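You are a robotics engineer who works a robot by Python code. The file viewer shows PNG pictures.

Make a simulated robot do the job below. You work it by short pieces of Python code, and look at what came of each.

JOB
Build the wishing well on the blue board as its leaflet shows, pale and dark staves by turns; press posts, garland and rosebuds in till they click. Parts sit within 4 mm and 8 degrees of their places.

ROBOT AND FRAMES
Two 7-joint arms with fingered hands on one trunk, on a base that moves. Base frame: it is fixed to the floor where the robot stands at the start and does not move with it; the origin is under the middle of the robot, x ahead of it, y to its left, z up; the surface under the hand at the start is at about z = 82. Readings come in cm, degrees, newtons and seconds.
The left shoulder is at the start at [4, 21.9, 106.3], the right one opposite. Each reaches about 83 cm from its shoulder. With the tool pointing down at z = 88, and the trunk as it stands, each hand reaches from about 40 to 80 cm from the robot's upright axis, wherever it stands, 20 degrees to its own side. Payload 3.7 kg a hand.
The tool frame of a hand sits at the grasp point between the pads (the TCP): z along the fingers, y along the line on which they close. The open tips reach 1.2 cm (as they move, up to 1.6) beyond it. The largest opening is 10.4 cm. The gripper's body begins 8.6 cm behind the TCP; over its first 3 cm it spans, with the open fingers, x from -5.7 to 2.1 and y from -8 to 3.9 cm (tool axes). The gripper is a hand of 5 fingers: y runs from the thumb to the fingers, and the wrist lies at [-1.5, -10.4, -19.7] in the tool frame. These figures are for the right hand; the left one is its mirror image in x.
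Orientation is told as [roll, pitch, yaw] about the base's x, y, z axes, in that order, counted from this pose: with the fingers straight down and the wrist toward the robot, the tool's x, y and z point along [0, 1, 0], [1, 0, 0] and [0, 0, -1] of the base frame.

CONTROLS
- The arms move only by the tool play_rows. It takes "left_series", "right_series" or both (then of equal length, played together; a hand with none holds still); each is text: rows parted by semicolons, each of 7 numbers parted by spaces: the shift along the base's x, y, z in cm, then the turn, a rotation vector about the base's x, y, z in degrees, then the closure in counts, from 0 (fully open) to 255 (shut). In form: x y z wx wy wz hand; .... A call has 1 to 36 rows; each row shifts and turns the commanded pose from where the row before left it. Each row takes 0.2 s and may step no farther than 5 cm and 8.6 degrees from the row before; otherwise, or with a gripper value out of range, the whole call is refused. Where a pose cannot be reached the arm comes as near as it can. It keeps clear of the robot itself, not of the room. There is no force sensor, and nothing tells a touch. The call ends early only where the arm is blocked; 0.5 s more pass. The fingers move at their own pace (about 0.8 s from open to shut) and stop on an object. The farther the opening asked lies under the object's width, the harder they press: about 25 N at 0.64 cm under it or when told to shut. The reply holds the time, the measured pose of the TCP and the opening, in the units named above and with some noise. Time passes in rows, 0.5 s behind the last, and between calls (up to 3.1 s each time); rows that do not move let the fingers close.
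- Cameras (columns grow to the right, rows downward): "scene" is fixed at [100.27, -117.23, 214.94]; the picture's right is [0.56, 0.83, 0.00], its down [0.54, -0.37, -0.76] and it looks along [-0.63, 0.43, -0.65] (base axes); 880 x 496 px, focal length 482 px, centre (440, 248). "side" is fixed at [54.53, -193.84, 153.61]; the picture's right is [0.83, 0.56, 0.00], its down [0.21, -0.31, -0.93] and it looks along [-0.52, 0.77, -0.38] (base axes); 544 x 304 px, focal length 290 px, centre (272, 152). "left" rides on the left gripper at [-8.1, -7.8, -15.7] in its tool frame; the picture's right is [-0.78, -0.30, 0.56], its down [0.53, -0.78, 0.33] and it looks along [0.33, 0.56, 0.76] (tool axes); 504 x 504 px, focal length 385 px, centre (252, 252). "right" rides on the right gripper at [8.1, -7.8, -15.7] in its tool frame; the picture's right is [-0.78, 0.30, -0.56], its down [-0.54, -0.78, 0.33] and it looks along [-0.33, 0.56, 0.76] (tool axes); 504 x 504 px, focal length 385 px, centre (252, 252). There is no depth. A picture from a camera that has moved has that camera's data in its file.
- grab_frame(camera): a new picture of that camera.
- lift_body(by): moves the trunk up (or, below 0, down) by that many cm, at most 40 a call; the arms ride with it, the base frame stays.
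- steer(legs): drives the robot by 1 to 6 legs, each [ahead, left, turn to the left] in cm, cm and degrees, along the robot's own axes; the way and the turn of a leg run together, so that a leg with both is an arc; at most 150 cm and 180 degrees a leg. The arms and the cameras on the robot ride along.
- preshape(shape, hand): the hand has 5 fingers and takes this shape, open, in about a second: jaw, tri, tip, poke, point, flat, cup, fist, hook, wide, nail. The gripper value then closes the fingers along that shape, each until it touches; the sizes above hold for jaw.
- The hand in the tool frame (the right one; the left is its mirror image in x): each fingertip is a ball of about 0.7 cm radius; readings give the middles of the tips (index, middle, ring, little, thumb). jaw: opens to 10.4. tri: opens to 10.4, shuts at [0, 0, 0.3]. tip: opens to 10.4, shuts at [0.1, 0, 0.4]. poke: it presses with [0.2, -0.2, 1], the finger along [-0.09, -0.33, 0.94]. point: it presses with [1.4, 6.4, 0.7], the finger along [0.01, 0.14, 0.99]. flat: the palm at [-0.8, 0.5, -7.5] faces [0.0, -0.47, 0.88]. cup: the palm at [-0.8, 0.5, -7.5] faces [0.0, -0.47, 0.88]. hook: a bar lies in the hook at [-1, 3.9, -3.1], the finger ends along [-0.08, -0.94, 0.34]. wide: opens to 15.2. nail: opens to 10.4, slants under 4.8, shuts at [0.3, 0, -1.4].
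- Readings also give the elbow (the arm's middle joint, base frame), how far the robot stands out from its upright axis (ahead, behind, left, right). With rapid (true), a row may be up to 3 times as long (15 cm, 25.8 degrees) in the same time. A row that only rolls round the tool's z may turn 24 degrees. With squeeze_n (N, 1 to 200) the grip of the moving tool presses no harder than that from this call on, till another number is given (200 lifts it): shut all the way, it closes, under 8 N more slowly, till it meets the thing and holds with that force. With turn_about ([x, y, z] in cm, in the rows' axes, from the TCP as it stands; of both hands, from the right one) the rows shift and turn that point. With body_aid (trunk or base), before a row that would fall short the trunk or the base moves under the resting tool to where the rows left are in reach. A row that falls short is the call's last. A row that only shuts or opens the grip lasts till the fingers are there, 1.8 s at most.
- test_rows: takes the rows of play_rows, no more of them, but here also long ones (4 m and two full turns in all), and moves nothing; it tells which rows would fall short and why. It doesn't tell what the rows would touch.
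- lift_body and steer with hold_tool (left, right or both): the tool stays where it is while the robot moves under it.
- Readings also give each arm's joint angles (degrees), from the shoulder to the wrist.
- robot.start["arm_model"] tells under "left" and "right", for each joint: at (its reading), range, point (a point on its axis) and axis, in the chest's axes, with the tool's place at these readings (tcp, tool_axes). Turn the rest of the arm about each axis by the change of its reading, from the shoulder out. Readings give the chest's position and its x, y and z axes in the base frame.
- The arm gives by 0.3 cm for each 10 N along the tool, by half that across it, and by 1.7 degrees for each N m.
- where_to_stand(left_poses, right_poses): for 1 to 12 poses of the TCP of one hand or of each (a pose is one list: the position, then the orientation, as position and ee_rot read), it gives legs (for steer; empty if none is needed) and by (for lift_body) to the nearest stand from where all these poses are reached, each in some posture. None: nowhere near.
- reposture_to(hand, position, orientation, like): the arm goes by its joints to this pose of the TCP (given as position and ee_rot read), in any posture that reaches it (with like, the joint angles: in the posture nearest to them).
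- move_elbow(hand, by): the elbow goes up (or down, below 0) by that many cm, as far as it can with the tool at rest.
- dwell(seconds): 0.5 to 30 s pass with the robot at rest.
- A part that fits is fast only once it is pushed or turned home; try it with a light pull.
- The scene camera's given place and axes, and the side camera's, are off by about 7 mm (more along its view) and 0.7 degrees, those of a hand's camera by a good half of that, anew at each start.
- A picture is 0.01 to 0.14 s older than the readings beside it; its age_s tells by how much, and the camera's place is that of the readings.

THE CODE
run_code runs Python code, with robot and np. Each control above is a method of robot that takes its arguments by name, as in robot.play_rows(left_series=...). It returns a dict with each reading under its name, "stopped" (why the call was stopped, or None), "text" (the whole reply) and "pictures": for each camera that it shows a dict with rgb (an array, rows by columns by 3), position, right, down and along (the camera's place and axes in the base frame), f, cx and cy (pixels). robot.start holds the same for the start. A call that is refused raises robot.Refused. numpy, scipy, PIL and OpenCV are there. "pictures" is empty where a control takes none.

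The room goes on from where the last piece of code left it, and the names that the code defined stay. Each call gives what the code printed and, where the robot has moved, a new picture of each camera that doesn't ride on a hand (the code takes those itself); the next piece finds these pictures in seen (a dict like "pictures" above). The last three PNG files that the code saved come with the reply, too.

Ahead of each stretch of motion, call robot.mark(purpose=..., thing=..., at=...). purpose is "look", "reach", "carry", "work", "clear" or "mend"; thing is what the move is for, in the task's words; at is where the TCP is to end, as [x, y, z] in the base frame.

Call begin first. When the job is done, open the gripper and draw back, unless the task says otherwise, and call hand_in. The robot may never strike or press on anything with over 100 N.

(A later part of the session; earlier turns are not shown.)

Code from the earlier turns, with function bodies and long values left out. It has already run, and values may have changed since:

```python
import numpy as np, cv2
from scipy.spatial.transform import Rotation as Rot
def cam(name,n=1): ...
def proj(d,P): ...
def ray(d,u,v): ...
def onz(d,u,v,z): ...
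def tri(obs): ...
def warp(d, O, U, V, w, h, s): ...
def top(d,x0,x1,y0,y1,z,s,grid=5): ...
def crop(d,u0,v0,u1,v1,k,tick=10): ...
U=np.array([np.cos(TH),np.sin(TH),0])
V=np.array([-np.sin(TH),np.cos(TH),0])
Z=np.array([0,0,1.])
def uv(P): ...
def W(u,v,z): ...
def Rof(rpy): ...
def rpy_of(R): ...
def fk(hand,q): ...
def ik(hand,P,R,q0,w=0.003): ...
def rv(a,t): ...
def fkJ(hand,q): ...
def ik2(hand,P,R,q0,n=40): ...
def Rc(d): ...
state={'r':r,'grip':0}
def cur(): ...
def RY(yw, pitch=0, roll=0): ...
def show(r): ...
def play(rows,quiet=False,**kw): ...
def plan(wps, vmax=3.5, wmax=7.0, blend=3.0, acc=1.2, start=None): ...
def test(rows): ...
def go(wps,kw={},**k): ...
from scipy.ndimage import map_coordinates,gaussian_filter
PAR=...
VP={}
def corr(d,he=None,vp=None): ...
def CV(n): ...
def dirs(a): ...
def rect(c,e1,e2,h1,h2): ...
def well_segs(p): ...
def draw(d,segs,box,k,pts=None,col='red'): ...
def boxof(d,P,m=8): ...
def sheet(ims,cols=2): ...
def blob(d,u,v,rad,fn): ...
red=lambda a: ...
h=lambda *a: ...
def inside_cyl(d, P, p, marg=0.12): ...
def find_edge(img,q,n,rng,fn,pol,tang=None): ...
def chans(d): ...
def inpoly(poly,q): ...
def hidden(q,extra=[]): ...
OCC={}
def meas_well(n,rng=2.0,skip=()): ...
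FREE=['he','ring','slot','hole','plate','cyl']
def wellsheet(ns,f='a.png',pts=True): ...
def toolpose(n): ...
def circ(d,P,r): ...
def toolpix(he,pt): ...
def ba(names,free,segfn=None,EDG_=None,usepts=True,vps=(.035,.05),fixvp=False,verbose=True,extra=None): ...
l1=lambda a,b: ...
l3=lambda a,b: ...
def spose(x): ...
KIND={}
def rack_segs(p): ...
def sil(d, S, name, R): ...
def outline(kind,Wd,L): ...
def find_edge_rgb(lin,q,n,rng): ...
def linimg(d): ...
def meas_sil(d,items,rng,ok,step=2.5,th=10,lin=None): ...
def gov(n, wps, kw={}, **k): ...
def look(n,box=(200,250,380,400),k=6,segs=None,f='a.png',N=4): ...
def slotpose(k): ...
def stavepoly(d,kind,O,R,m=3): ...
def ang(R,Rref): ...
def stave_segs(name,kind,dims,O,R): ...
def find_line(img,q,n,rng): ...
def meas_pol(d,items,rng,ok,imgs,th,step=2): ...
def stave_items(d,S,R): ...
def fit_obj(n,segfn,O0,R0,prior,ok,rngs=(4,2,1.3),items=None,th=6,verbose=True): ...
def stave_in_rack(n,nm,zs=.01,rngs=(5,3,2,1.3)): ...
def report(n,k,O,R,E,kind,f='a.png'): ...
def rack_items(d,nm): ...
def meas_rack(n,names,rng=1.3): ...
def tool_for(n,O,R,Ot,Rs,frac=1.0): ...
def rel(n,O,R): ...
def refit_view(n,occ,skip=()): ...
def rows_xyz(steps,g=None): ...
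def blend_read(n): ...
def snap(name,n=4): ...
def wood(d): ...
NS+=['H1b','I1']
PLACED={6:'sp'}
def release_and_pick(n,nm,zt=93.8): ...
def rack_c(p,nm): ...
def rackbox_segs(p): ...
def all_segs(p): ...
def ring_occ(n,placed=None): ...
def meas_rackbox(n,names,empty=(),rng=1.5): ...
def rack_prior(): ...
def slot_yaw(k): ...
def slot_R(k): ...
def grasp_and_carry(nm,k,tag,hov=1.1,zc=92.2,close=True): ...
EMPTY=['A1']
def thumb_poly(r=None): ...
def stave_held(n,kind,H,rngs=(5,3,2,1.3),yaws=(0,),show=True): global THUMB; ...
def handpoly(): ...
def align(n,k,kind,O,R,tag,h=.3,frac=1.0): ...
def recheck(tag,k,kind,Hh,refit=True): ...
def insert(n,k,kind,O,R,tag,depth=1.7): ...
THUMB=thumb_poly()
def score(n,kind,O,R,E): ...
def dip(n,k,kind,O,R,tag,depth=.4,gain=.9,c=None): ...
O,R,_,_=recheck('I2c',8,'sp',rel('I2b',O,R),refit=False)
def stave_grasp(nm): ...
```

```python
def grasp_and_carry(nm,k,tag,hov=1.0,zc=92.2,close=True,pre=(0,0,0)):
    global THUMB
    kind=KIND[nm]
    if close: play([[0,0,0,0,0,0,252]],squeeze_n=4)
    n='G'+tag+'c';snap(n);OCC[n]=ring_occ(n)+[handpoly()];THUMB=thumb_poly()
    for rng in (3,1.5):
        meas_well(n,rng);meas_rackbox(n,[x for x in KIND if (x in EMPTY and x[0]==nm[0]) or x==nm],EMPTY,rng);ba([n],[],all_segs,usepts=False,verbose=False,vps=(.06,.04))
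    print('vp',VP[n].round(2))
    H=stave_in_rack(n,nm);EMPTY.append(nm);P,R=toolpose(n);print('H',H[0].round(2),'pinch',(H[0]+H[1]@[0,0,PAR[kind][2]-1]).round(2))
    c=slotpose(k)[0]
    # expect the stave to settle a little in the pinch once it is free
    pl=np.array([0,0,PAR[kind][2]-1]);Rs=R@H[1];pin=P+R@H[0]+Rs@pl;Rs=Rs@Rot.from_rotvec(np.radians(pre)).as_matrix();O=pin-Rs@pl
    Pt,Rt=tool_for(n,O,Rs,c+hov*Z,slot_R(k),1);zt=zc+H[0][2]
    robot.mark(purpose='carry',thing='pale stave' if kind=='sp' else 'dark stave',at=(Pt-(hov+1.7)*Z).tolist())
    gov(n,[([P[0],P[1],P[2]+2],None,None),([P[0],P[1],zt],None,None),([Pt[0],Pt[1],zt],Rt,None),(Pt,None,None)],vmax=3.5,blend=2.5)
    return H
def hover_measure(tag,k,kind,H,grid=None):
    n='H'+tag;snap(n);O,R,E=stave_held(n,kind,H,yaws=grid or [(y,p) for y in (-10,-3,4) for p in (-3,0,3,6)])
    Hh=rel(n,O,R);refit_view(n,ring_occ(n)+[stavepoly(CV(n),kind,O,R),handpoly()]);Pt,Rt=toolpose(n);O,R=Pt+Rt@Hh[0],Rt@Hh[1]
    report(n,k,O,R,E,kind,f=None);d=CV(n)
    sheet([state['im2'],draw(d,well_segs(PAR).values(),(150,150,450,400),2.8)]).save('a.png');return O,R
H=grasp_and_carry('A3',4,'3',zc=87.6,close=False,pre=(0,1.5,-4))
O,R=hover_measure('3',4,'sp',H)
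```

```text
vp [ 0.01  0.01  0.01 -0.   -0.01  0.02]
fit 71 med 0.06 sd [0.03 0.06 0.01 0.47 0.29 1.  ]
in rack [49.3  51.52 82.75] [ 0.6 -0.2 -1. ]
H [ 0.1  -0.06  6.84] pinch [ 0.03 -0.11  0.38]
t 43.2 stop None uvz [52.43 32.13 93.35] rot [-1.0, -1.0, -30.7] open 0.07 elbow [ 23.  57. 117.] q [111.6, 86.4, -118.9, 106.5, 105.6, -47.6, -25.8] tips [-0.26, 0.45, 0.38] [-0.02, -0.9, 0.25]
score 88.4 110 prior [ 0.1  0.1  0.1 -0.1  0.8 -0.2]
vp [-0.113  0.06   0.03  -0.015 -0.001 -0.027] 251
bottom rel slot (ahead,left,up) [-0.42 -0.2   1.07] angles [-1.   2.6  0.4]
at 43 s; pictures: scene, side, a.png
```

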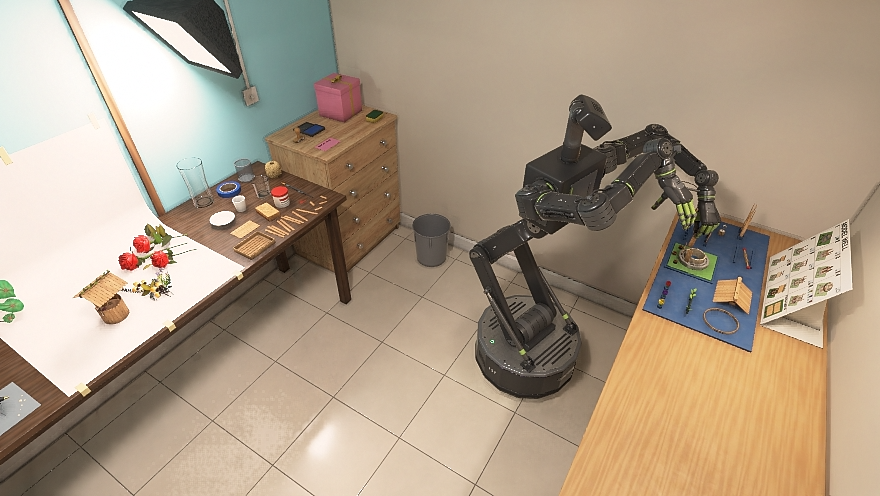

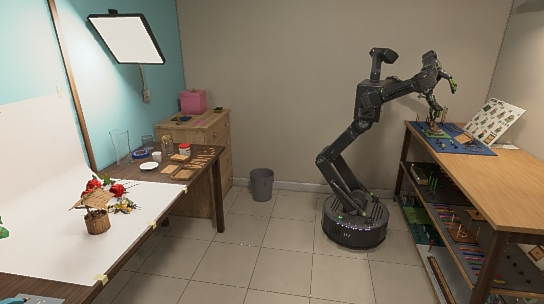

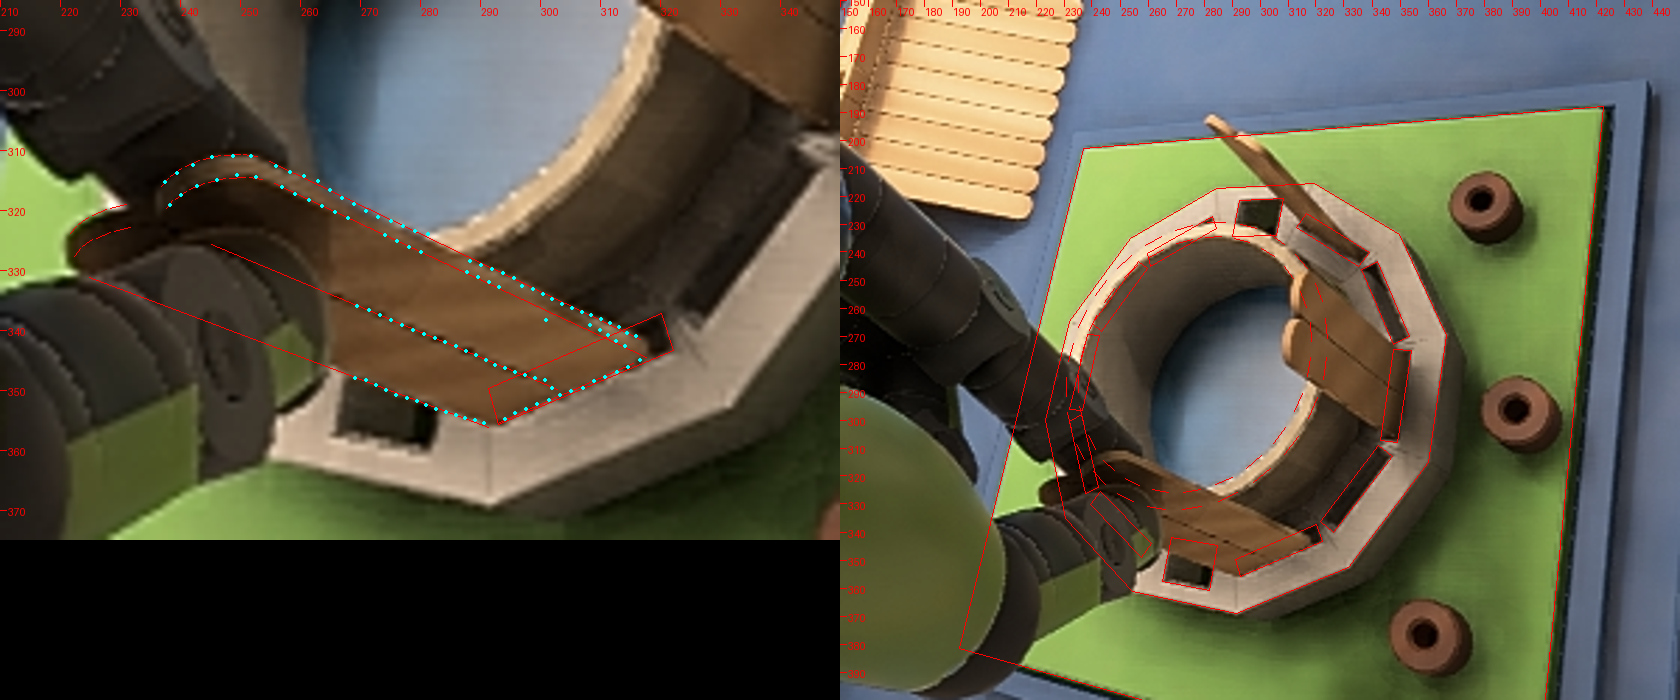

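```python
O,R,O2,R2=align('H3',4,'sp',O,R,'H3b',h=.3)
```

```text
t 43.9 stop None uvz [52.51 32.05 92.55] rot [0.1, -3.9, -31.1] open 0.07 elbow [ 22.  58. 117.] q [110.2, 88.0, -119.4, 107.2, 106.5, -43.3, -29.2] tips [-0.26, 0.45, 0.38] [-0.02, -0.9, 0.25]
vp [-0.152  0.087 -0.004 -0.02   0.012  0.007] 233
as held before: bottom rel slot (ahead,left,up) [-0.1   0.04  0.27] angles [ 0.4 -0.2 -0. ]
score 77.0 97 prior [ 0.2  0.1  0.  -0.   0.  -0. ]
refit: bottom rel slot (ahead,left,up) [-0.11  0.04  0.27] angles [ 0.3 -0.  -0.4]
at 44 s; pictures: scene, side, a.png
```

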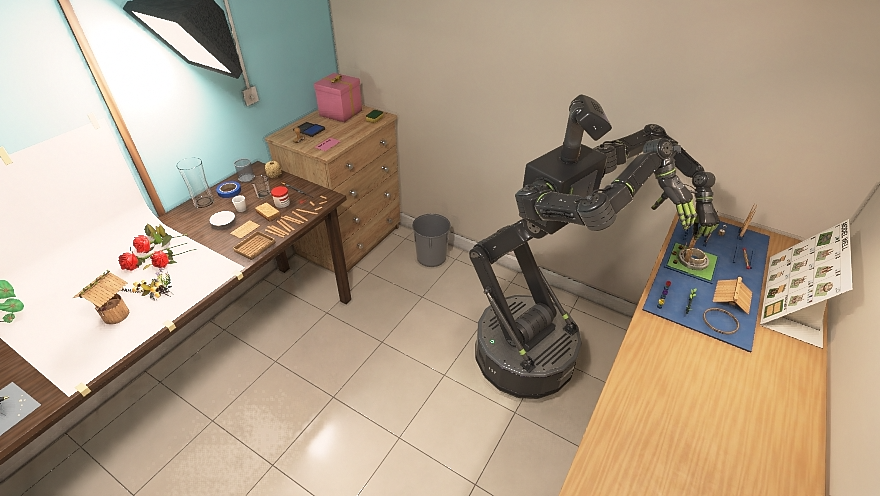

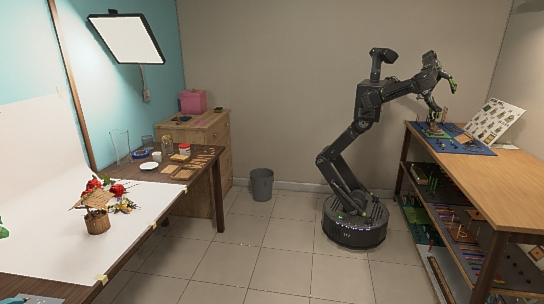

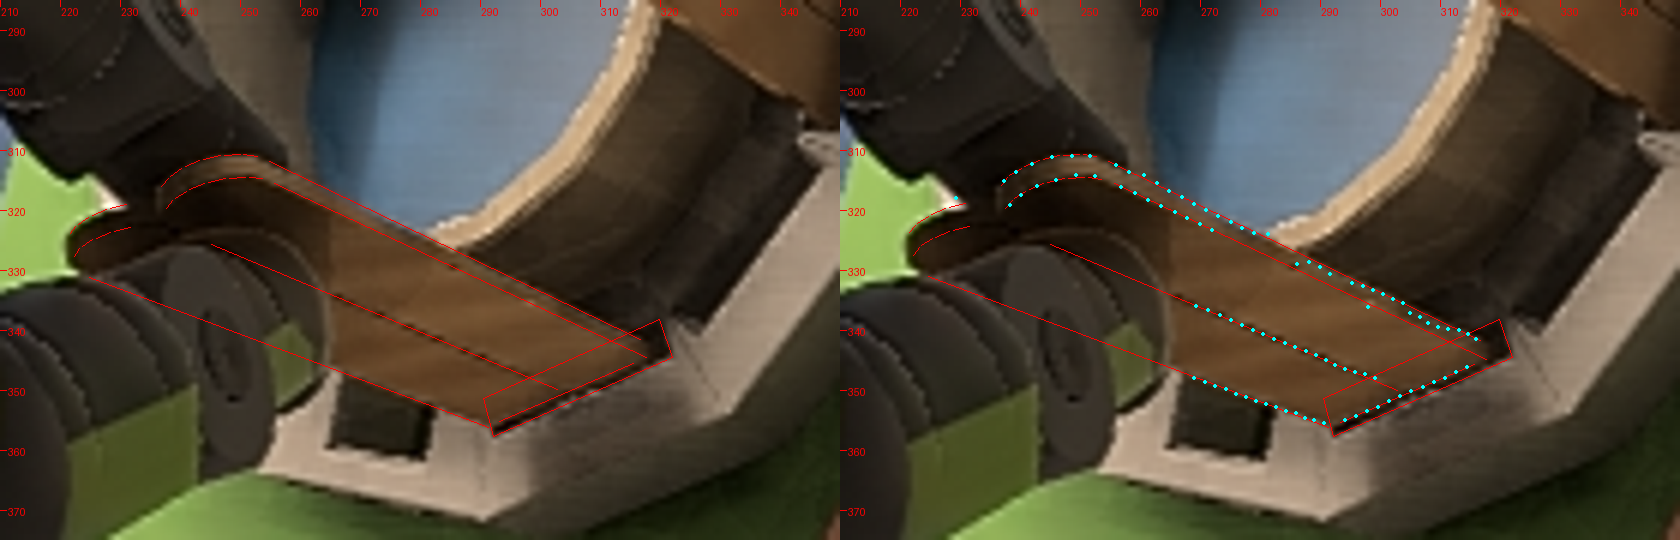

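```python
O,R,_,_=insert('H3b',4,'sp',O,R,'I3',depth=1.6)
```

```text
t 45.4 stop None uvz [52.56 31.97 90.56] rot [0.0, -3.9, -31.1] open 0.0 elbow [ 23.  57. 116.] q [107.5, 87.0, -120.6, 106.5, 106.7, -39.6, -30.3] tips [-0.22, 0.44, 0.44] [-0.12, -0.84, 0.27]
vp [-0.064  0.024  0.004 -0.034  0.003 -0.005] 221
as held before: bottom rel slot (ahead,left,up) [ 0.13 -0.01 -1.64] angles [ 0.4 -0.2  0. ]
at 45 s; pictures: scene, side, a.png
```

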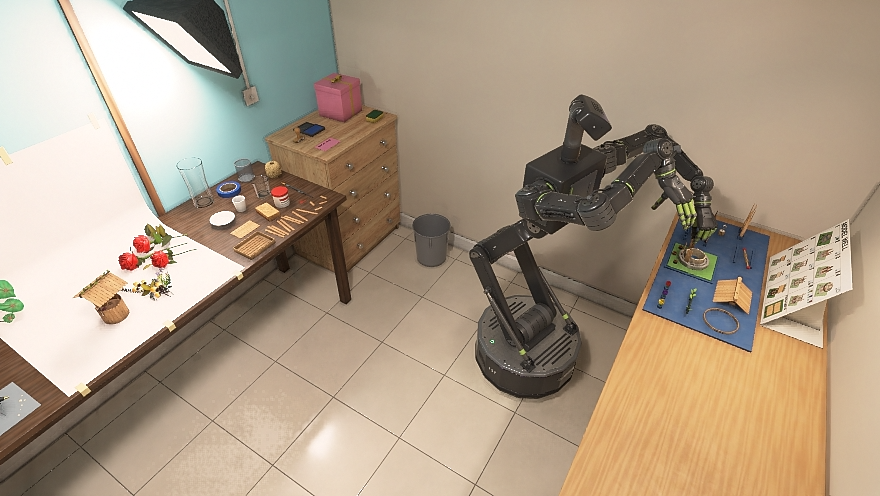

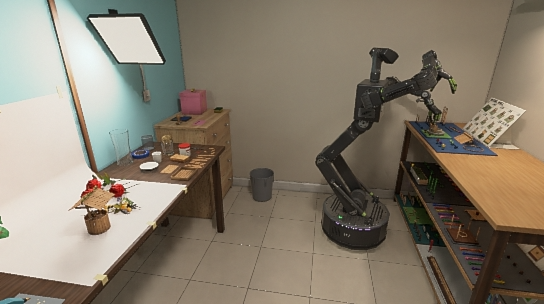

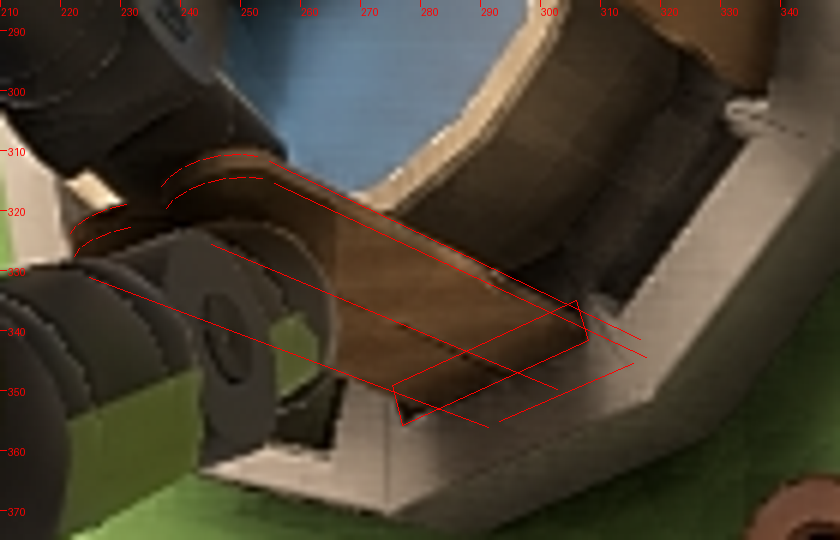

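```python
PLACED[4]='sp'
NS+=['H2b','H2e','H3','H3b','I3']
old=PAR['rack'].copy()
Q=ba(NS,FREE+['rack'],all_segs,vps=(.06,.04))
dd=PAR['rack']-old;ZB=PAR['rack'][5]
for nm in KIND: PAR[nm][:2]+=[dd[0],dd[2]]
rack_prior()
def stave_grasp(nm):
    O,R=spose(PAR[nm]);L=PAR[KIND[nm]][2];return O+R@[0,0,L-.95]+.33*Z+.05*U+.06*V
release_and_pick('I3','A4',zt=94)
look('G4',segs=lambda d:[it[1:3] for it in rack_items(d,'A4')],f='b.png')
```

```text
he [ 0.528 -0.163 -0.442 -0.089  0.626  0.042] +- [0.058 0.05  0.088 0.07  0.052 0.092]
ring [54.733 28.07   0.227 85.52   5.59 ] +- [0.026 0.025 0.12  0.103 0.008]
slot [4.596 2.22  0.432] +- [0.007 0.01  0.003]
hole [4.667 1.055 1.336] +- [0.009 0.011 0.008]
plate [54.736 28.062  0.289 83.819  8.157] +- [0.026 0.026 0.116 0.104 0.012]
cyl [87.473  3.665  3.275] +- [0.108 0.018 0.019]
rack [49.177 57.17  42.822  4.3    0.215 82.83   1.277  2.795  0.996  2.279
  0.482] +- [0.039 0.046 0.038 0.013 0.137 0.116 0.023 0.029 0.016 0.07  0.028]
L0 [ 0.027  0.011  0.048  0.009 -0.015 -0.003] 325 0.09 {'potL': [-0.8, -0.3]}
L1 [-0.044  0.035 -0.018 -0.003  0.011  0.016] 379 0.09 {'lbl': [-0.5, 1.8]}
L2 [ 0.062 -0.021  0.006 -0.012 -0.015  0.008] 356 0.09 {'lbr': [-0.1, 0.8]}
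L3 [-0.011 -0.028 -0.018  0.007  0.009 -0.019] 344 0.08 {'lbl': [0.4, -1.2]}
H1 [ 0.067 -0.049 -0.032  0.007  0.003 -0.021] 420 0.11 {}
G1 [-0.001  0.071 -0.022 -0.008  0.004  0.018] 340 0.1 {}
H1b [ 0.028  0.066  0.046  0.028 -0.006 -0.008] 332 0.13 {}
I1 [ 0.025  0.042 -0.03   0.01   0.01  -0.014] 321 0.1 {}
G2 [ 0.033 -0.07   0.051 -0.007 -0.001 -0.02 ] 332 0.1 {}
H2 [-0.029  0.017  0.011  0.003 -0.008  0.035] 355 0.09 {}
H2b [-0.041 -0.07  -0.056 -0.011  0.002  0.015] 382 0.08 {}
H2e [ 0.038 -0.004 -0.032 -0.025 -0.007  0.008] 367 0.1 {}
H3 [-0.049  0.017  0.036 -0.005 -0.002 -0.015] 251 0.09 {}
H3b [-0.084  0.044  0.005 -0.007  0.004  0.004] 233 0.1 {}
I3 [ 0.003 -0.019  0.013 -0.013  0.001 -0.002] 221 0.12 {}
{'ballR': [74.21, 36.05, 83.72], 'ballL': [71.55, 47.36, 83.66], 'potL': [48.92, 33.21, 84.94], 'potM': [47.56, 28.05, 84.93], 'gBL': [62.8, 36.32, 83.7], 'gBR': [62.99, 19.88, 83.62], 'lbl': [81.55, 48.97, 82.48], 'lbr': [81.11, 7.64, 82.51], 'bFL': [44.23, 63.79, 82.77], 'potR': [48.98, 22.84, 84.97]}
t 50.0 stop None uvz [49.45 55.93 89.66] rot [-0.1, 0.3, 23.7] open 2.06 elbow [ 10.  59. 111.] q [112.7, 112.6, -116.3, 102.1, 74.7, -50.4, 9.8] tips [-0.05, 1.78, 0.33] [0.06, -1.89, 0.33]
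G4 tool [49.39 55.88 89.65] [-0.05  0.3  -0.24]
at 50 s; pictures: scene, side, b.png
```

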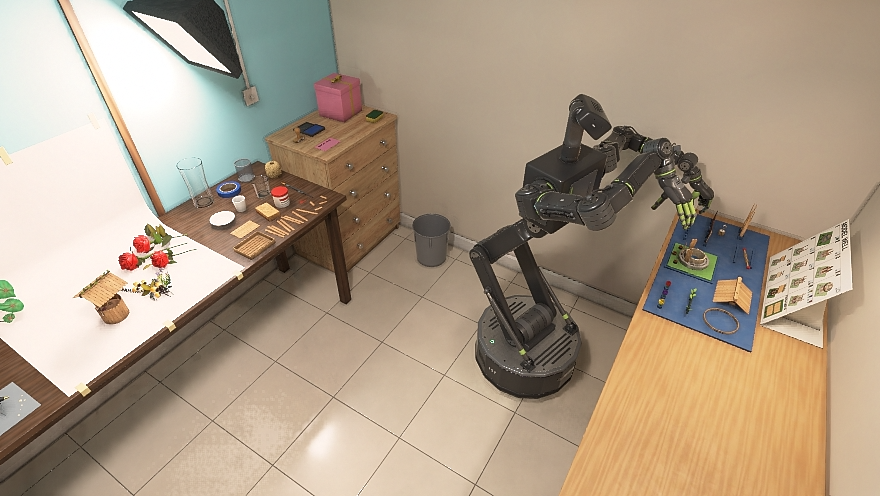

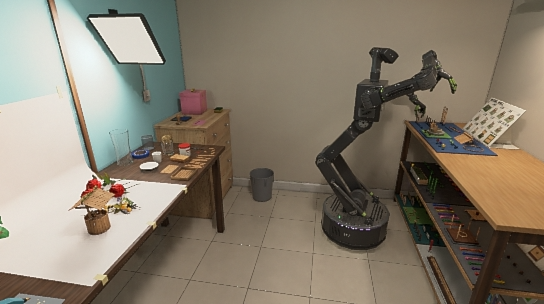

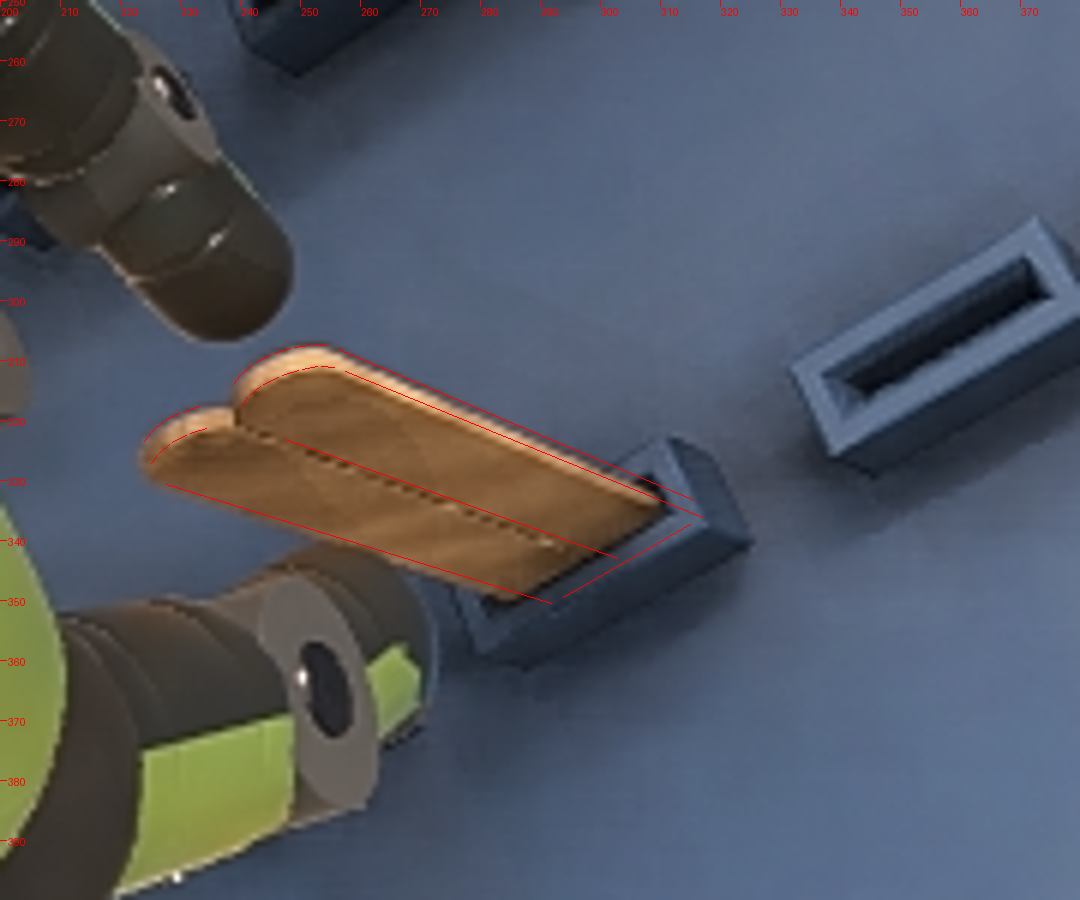

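```python
H=grasp_and_carry('A4',10,'4',zc=92.4,pre=(0,3,-4))
O,R=hover_measure('4',10,'sp',H)
```

```text
t 51.3 stop None uvz [49.46 55.96 89.66] rot [-0.1, 0.2, 23.7] open 0.0 elbow [ 10.  59. 112.] q [112.8, 112.6, -116.3, 102.0, 74.8, -50.3, 9.7] tips [-0.25, 0.47, 0.36] [-0.02, -0.8, 0.24]
vp [ 0.04 -0.03  0.   -0.   -0.    0.01]
fit 76 med 0.14 sd [0.03 0.05 0.01 0.48 0.29 1.04]
in rack [49.22 55.79 82.83] [-0.1  0.4 -0.7]
H [-0.07 -0.18  6.82] pinch [-0.07 -0.16  0.36]
t 55.1 stop None uvz [57.21 24.17 93.33] rot [-0.1, -3.2, -31.5] open 0.0 elbow [ 30.  53. 118.] q [101.1, 71.7, -111.0, 100.8, 102.7, -40.0, -17.2] tips [-0.19, 0.46, 0.43] [-0.02, -0.8, 0.24]
score 90.2 109 prior [-1.4 -0.4 -0.4 -0.1  0.6 -0.2]
vp [-0.063 -0.013  0.033  0.014  0.002  0.006] 276
bottom rel slot (ahead,left,up) [-0.03 -0.12  0.98] angles [-0.6 -0.2  0.2]
at 55 s; pictures: scene, side, a.png
```

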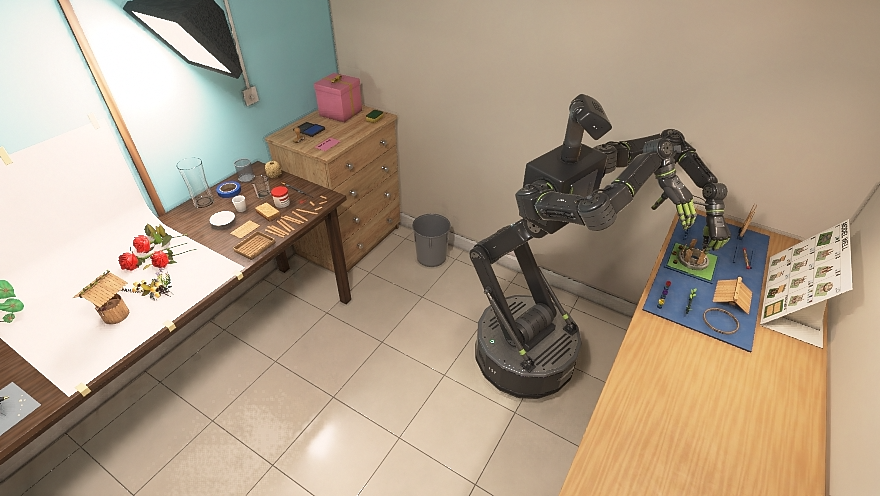

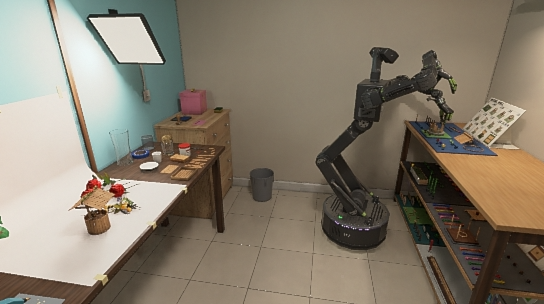

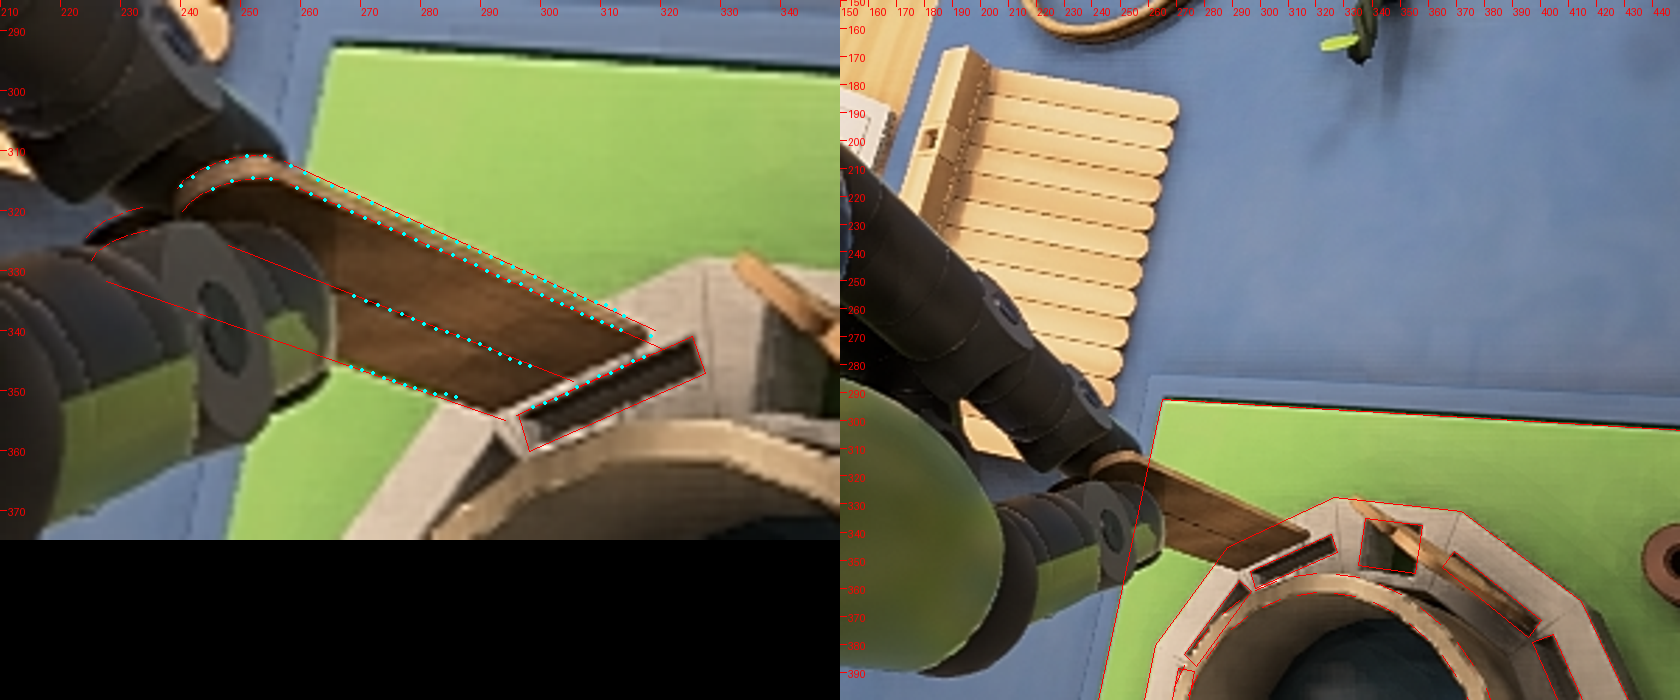

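```python
def find_first(rgb,q,n,rng,th=11):
    s=np.arange(-rng-2,rng+1.51,0.25);pr=0
    for o in (-1,0,1):
        pts=q+s[:,None]*n+o*np.array([-n[1],n[0]])-0.5
        pr=pr+np.stack([map_coordinates(rgb[...,c],[pts[:,1],pts[:,0]],order=1,mode='nearest') for c in range(3)],1)/3
    lum=pr.mean(1,keepdims=True);f=np.c_[lum*.8,(pr-lum)*2.0]
    g=np.linalg.norm(f[4:]-f[:-4],axis=1);sc=s[2:-2];thr=max(th*.6,min(.45*g.max(),th*1.6))
    for i in range(2,len(g)-2):
        if g[i]>thr and g[i]>=g[max(0,i-3):i+4].max():
            lo,hi=max(0,i-3),min(len(g),i+4);w=np.clip(g[lo:hi]-.5*g[i],0,None);return q+n*(w@sc[lo:hi]/w.sum()),99
    return None
def meas_pol(d,items,rng,ok,imgs,th,step=2):
    out=[];rgb=d['rgb'].astype(float)
    for key,A,B,nrm,mode in items:
        qa,qb=proj(d,np.array([A,B]));L=np.linalg.norm(qb-qa);t=(qb-qa)/L;nn=np.array([-t[1],t[0]]);m=max(1,int(L/step))
        if nrm is not None and (proj(d,A+.1*nrm)-qa)@nn<0: nn=-nn
        for f in (np.arange(m)+.5)/m:
            P=A+(B-A)*f;q=proj(d,P)
            if not ok(P,q): continue
            if mode=='line': e=find_line(imgs['red'],q,nn,rng)
            elif mode[0]=='first': e=find_first(rgb,q,nn,max(rng,2))
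            else: e=find_edge(imgs[mode[0]],q,nn,rng,None,mode[1])
            if e and (mode=='line' or e[1]>th): out.append((key,e[0][0],e[0][1],mode[2] if mode!='line' else 1))
    return out
def stave_items(d,S,R):
    out=[(('seam','s'),*S['seam','s'],None,'line')]
    for key,(A,B) in S.items():
        if key[0]!='s': continue
        nrm=np.cross(B-A,R[:,0]);nrm/=np.linalg.norm(nrm);c=d['position']-A;vis=c@nrm/np.linalg.norm(c)
        if key[1]>2:
            if vis>.25: out.append((key,A,B,nrm,('red',1 if key[2]==-1 else -1,1)))
        elif key[1]==1: out.append((key,A,B,nrm,('red',1,.6) if key[2]==-1 else ('wood',-1,.25)))
        elif key[2]==-1: out.append((key,A,B,nrm,('first',0,.7 if key[1]==0 else 1.2)))
    return out
O,R,E=stave_held('H4','sp',H,yaws=[(y,p) for y in (-10,-3,4) for p in (-3,0,3,6)]);report('H4',10,O,R,E,'sp')
```

```text
score 101.4 118 prior [-1.3 -0.2 -0.3  0.1  0.4 -0.2]
bottom rel slot (ahead,left,up) [0.08 0.   0.98] angles [ 0.3 -1.   0.8]
at 55 s; pictures: a.png
```

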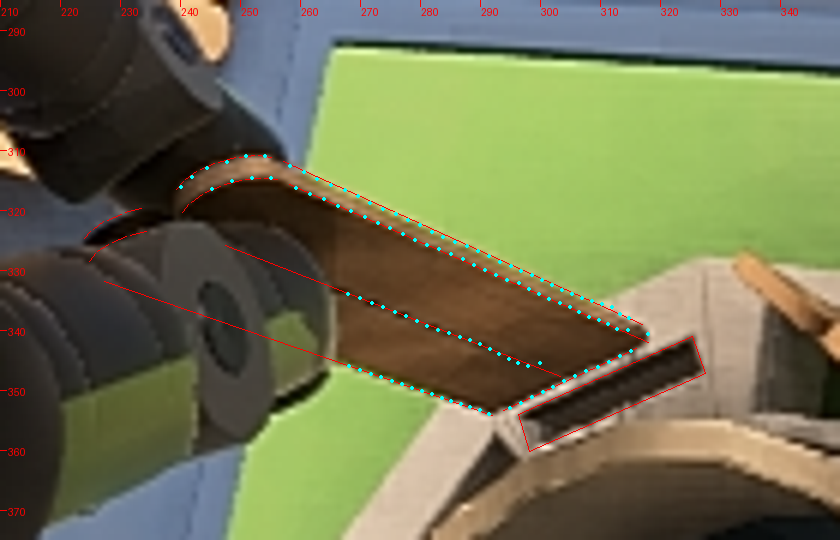

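```python
def insert(n,k,kind,O,R,tag,depth=1.6,gain=.8,bias=-.03):
    Hh=rel(n,O,R);c=slotpose(k)[0];dl=c-O;hgt=-dl[2];dl[2]=0;dl=dl*gain+bias*slot_R(k)[:,0]
    st=[dl*.6-(hgt-.2)*.5*Z,dl*.4-(hgt-.2)*.5*Z] if hgt>.5 else [dl-max(.02,hgt-.22)*Z];rem=hgt+depth+sum(s[2] for s in st)
    st+=[-rem*f*Z for f in (.11,.2,.29,.27,.13)]
    play(rows_xyz(st));return recheck(tag,k,kind,Hh,refit=False)
O,R,_,_=insert('H4',10,'sp',O,R,'I4')
```

```text
t 56.8 stop None uvz [57.24 24.12 90.83] rot [-0.1, -3.2, -31.5] open 0.0 elbow [ 30.  53. 117.] q [97.7, 71.2, -111.5, 100.1, 101.9, -36.4, -18.1] tips [-0.19, 0.46, 0.43] [-0.02, -0.8, 0.24]
vp [-0.072 -0.007  0.021 -0.009  0.033  0.012] 278
as held before: bottom rel slot (ahead,left,up) [ 0.03 -0.03 -1.51] angles [ 0.4 -1.1  0.7]
at 57 s; pictures: scene, side, a.png
```

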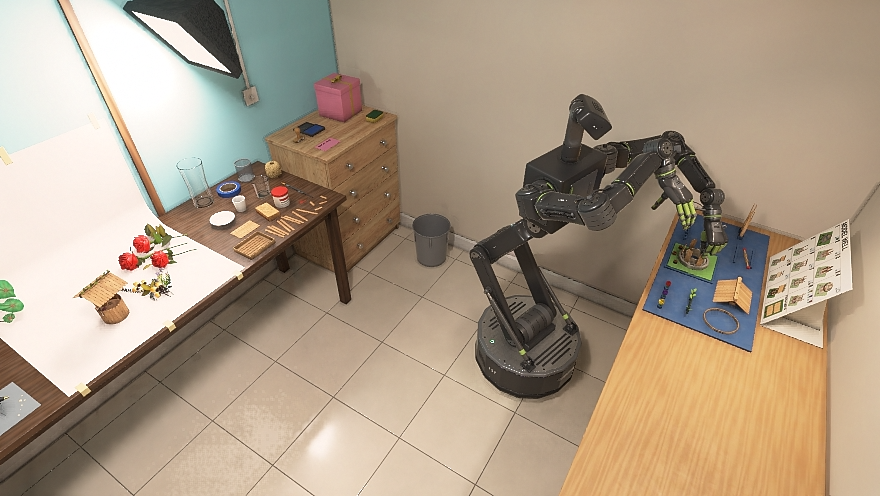

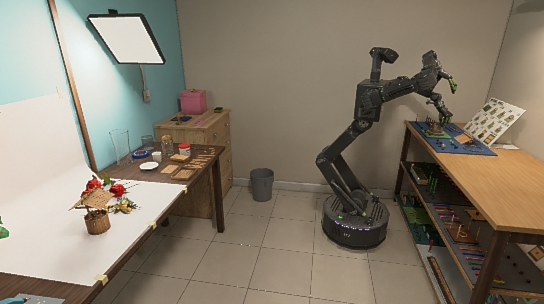

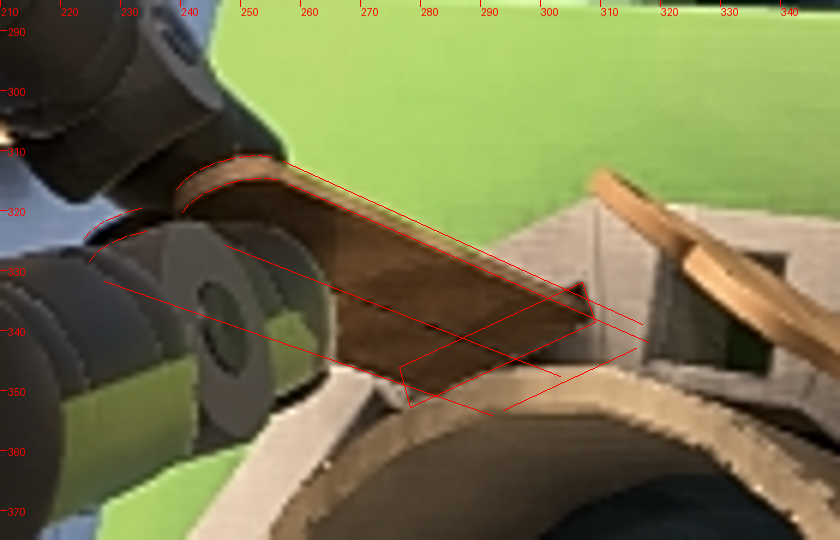

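```python
PLACED[10]='sp'
def next_stave(prev,nm,k,tag,zc=92.4,pre=(0,2.5,-4)):
    release_and_pick(prev,nm,zt=94)
    n='G'+tag;snap(n,2);d=CV(n);im=draw(d,[it[1:3] for it in rack_items(d,nm)],(200,270,350,380),5.6)
    # go on only if the stave is where it should be
    global THUMB
    THUMB=thumb_poly();Hh=stave_in_rack(n,nm);pin=Hh[0]+Hh[1]@[0,0,PAR[KIND[nm]][2]-1];print('pinch point before closing',pin.round(2))
    im.save('b.png')
    if abs(pin[0])>.4 or abs(pin[1])>.4: raise RuntimeError('off centre')
    H=grasp_and_carry(nm,k,tag,zc=zc,pre=pre);sheet([im,state['im']]).save('b.png')
    return (H,*hover_measure(tag,k,KIND[nm],H))
H,O,R=next_stave('I4','A5',0,'5')
```

```text
t 62.1 stop None uvz [49.49 60.19 89.57] rot [-0.1, -0.2, 23.9] open 2.1 elbow [ 10.  60. 112.] q [109.1, 112.0, -113.4, 93.9, 82.7, -47.8, -0.4] tips [0.04, 1.8, 0.52] [-0.06, -1.9, 0.24]
fit 101 med 0.15 sd [0.03 0.05 0.01 0.46 0.23 0.66]
in rack [49.22 60.06 82.83] [ 0.3  1.3 -0.2]
pinch point before closing [-0.14 -0.18  0.31]
t 63.2 stop None uvz [49.51 60.22 89.54] rot [-0.1, -0.2, 23.9] open 0.0 elbow [ 10.  60. 112.] q [109.2, 112.0, -113.5, 93.8, 82.8, -47.7, -0.4] tips [-0.21, 0.38, 0.33] [0.01, -0.89, 0.35]
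vp [-0.03 -0.03  0.03 -0.   -0.    0.01]
fit 80 med 0.13 sd [0.03 0.05 0.01 0.47 0.3  1.07]
in rack [49.19 60.08 82.83] [ 0.4  1.  -0.8]
H [-0.08 -0.36  6.77] pinch [-0.13 -0.22  0.31]
t 66.9 stop None uvz [59.34 28.31 93.31] rot [-0.6, -3.7, 28.9] open 0.0 elbow [ 31.  52. 117.] q [97.1, 70.0, -105.7, 112.7, 48.9, -65.4, 75.8] tips [-0.15, 0.38, 0.45] [-0.08, -0.91, 0.34]
score 100.6 116 prior [-1.1  0.2 -0.3  0.   0.2 -0.4]
vp [ 0.036 -0.052 -0.002  0.021 -0.031  0.035] 291
bottom rel slot (ahead,left,up) [0.05 0.04 1.  ] angles [ 0.3 -1.5 -1.8]
at 67 s; pictures: scene, side, b.png, a.png
```

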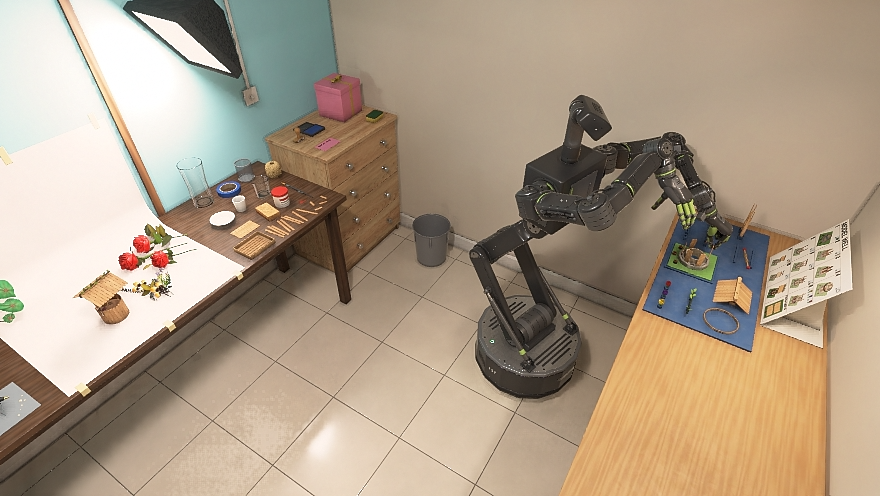

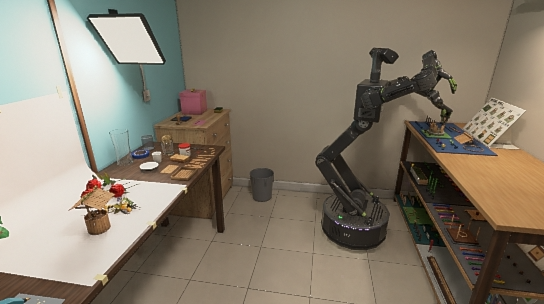

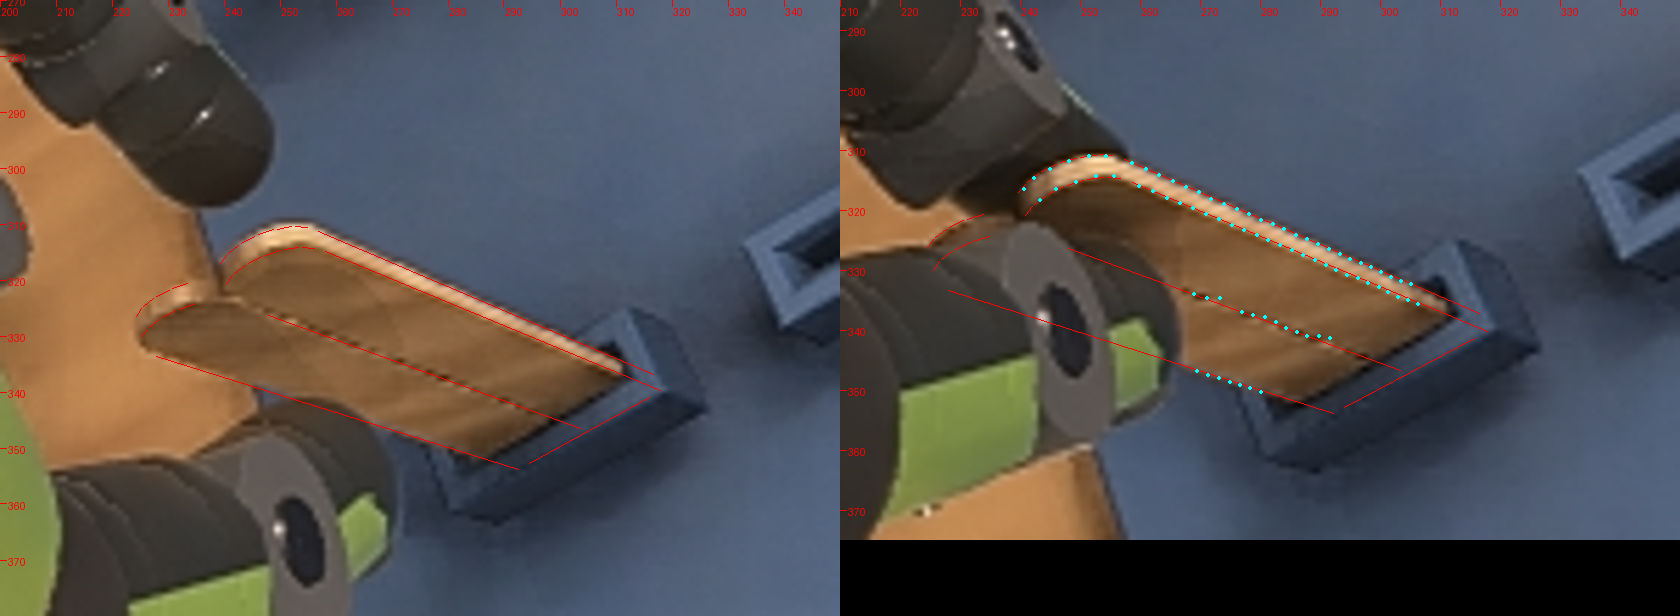

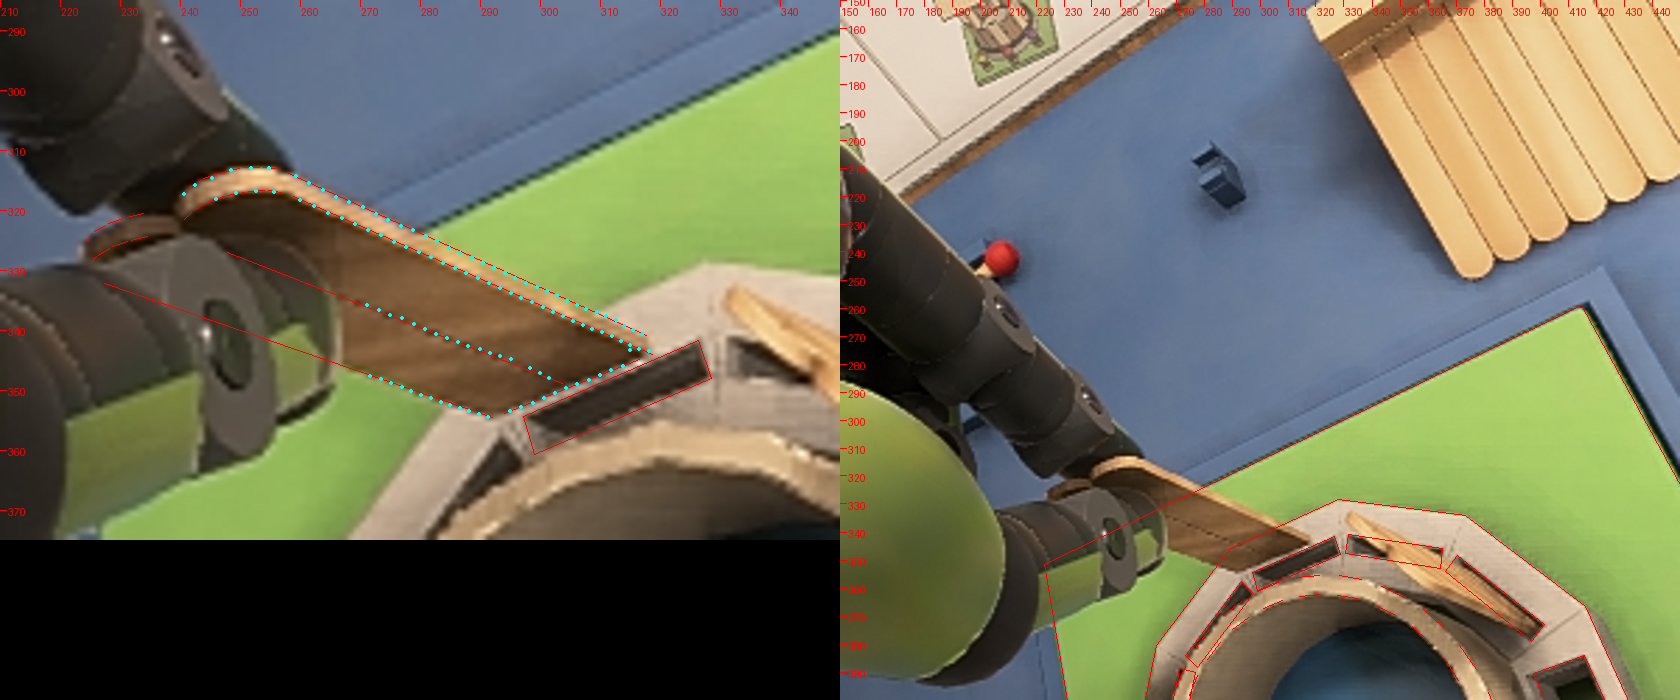

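```python
O,R,_,_=insert('H5',0,'sp',O,R,'I5',depth=1.65)
```

```text
t 68.6 stop None uvz [59.47 28.15 90.65] rot [-0.6, -3.7, 29.0] open 0.0 elbow [ 31.  52. 117.] q [93.0, 69.1, -107.1, 111.4, 44.5, -62.2, 79.2] tips [-0.15, 0.38, 0.45] [-0.08, -0.91, 0.34]
vp [-0.114  0.04  -0.049  0.045  0.009  0.024] 280
as held before: bottom rel slot (ahead,left,up) [ 0.09 -0.01 -1.64] angles [ 0.1 -1.6 -1.8]
at 69 s; pictures: scene, side, a.png
```

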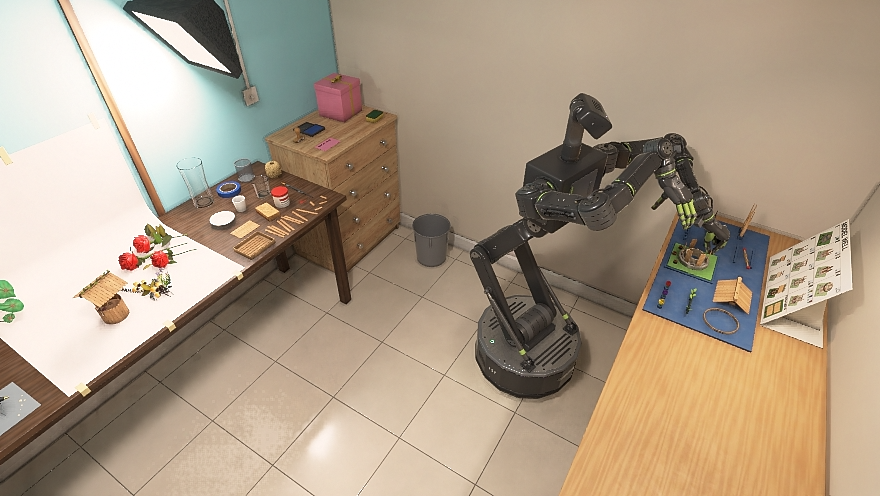

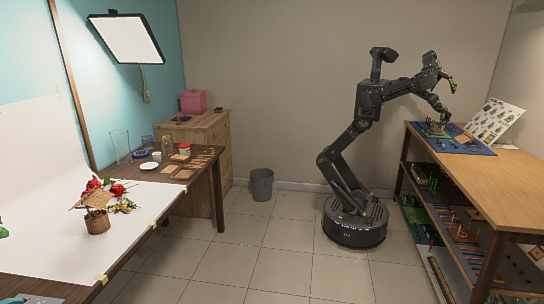

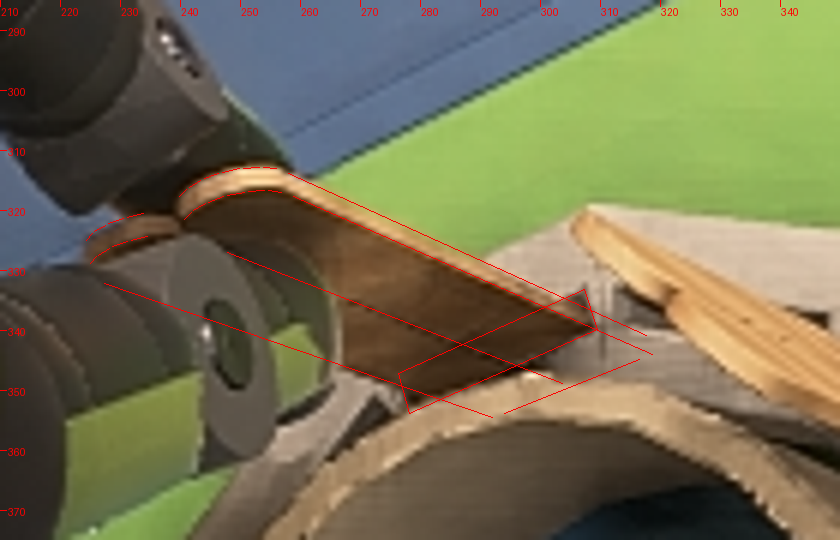

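```python
PLACED[0]='sp'
H,O,R=next_stave('I5','B1',2,'6',pre=(0,2,-5))
```

```text
t 72.6 stop None uvz [57.31 42.89 89.52] rot [0.1, -0.1, 24.2] open 1.86 elbow [ 22.  58. 116.] q [91.1, 89.0, -104.9, 104.6, 60.1, -47.1, 45.2] tips [0.05, 1.74, 0.41] [-0.08, -1.89, 0.39]
fit 104 med 0.1 sd [0.03 0.05 0.01 0.45 0.23 0.6 ]
in rack [57.21 42.9  82.83] [0.9 1.  0.4]
pinch point before closing [-0.04 -0.05  0.17]
t 73.7 stop None uvz [57.36 42.9  89.57] rot [0.1, -0.1, 24.2] open 0.0 elbow [ 22.  58. 116.] q [91.1, 89.0, -104.9, 104.6, 60.2, -47.1, 45.1] tips [-0.11, 0.72, 0.43] [-0.04, -0.59, 0.4]
vp [-0.    0.02  0.11 -0.   -0.02 -0.01]
fit 82 med 0.08 sd [0.03 0.05 0.01 0.47 0.29 1.03]
in rack [57.2  42.93 82.83] [0.4 2.6 0.7]
H [ 0.05 -0.25  6.79] pinch [0.01 0.06 0.34]
t 77.4 stop None uvz [56.97 32.05 93.31] rot [-0.3, -4.5, 88.9] open 0.0 elbow [ 36.  47. 117.] q [92.7, 56.5, -101.9, 104.5, 56.3, -106.2, 127.1] tips [-0.21, 0.73, 0.43] [-0.04, -0.59, 0.4]
score 106.5 119 prior [-1.6 -0.4 -0.5  0.1  0.2 -0.3]
vp [ 0.016 -0.04   0.042  0.003  0.028  0.067] 275
bottom rel slot (ahead,left,up) [0.17 0.02 1.04] angles [ 0.5 -0.7  0.4]
at 77 s; pictures: scene, side, b.png, a.png
```

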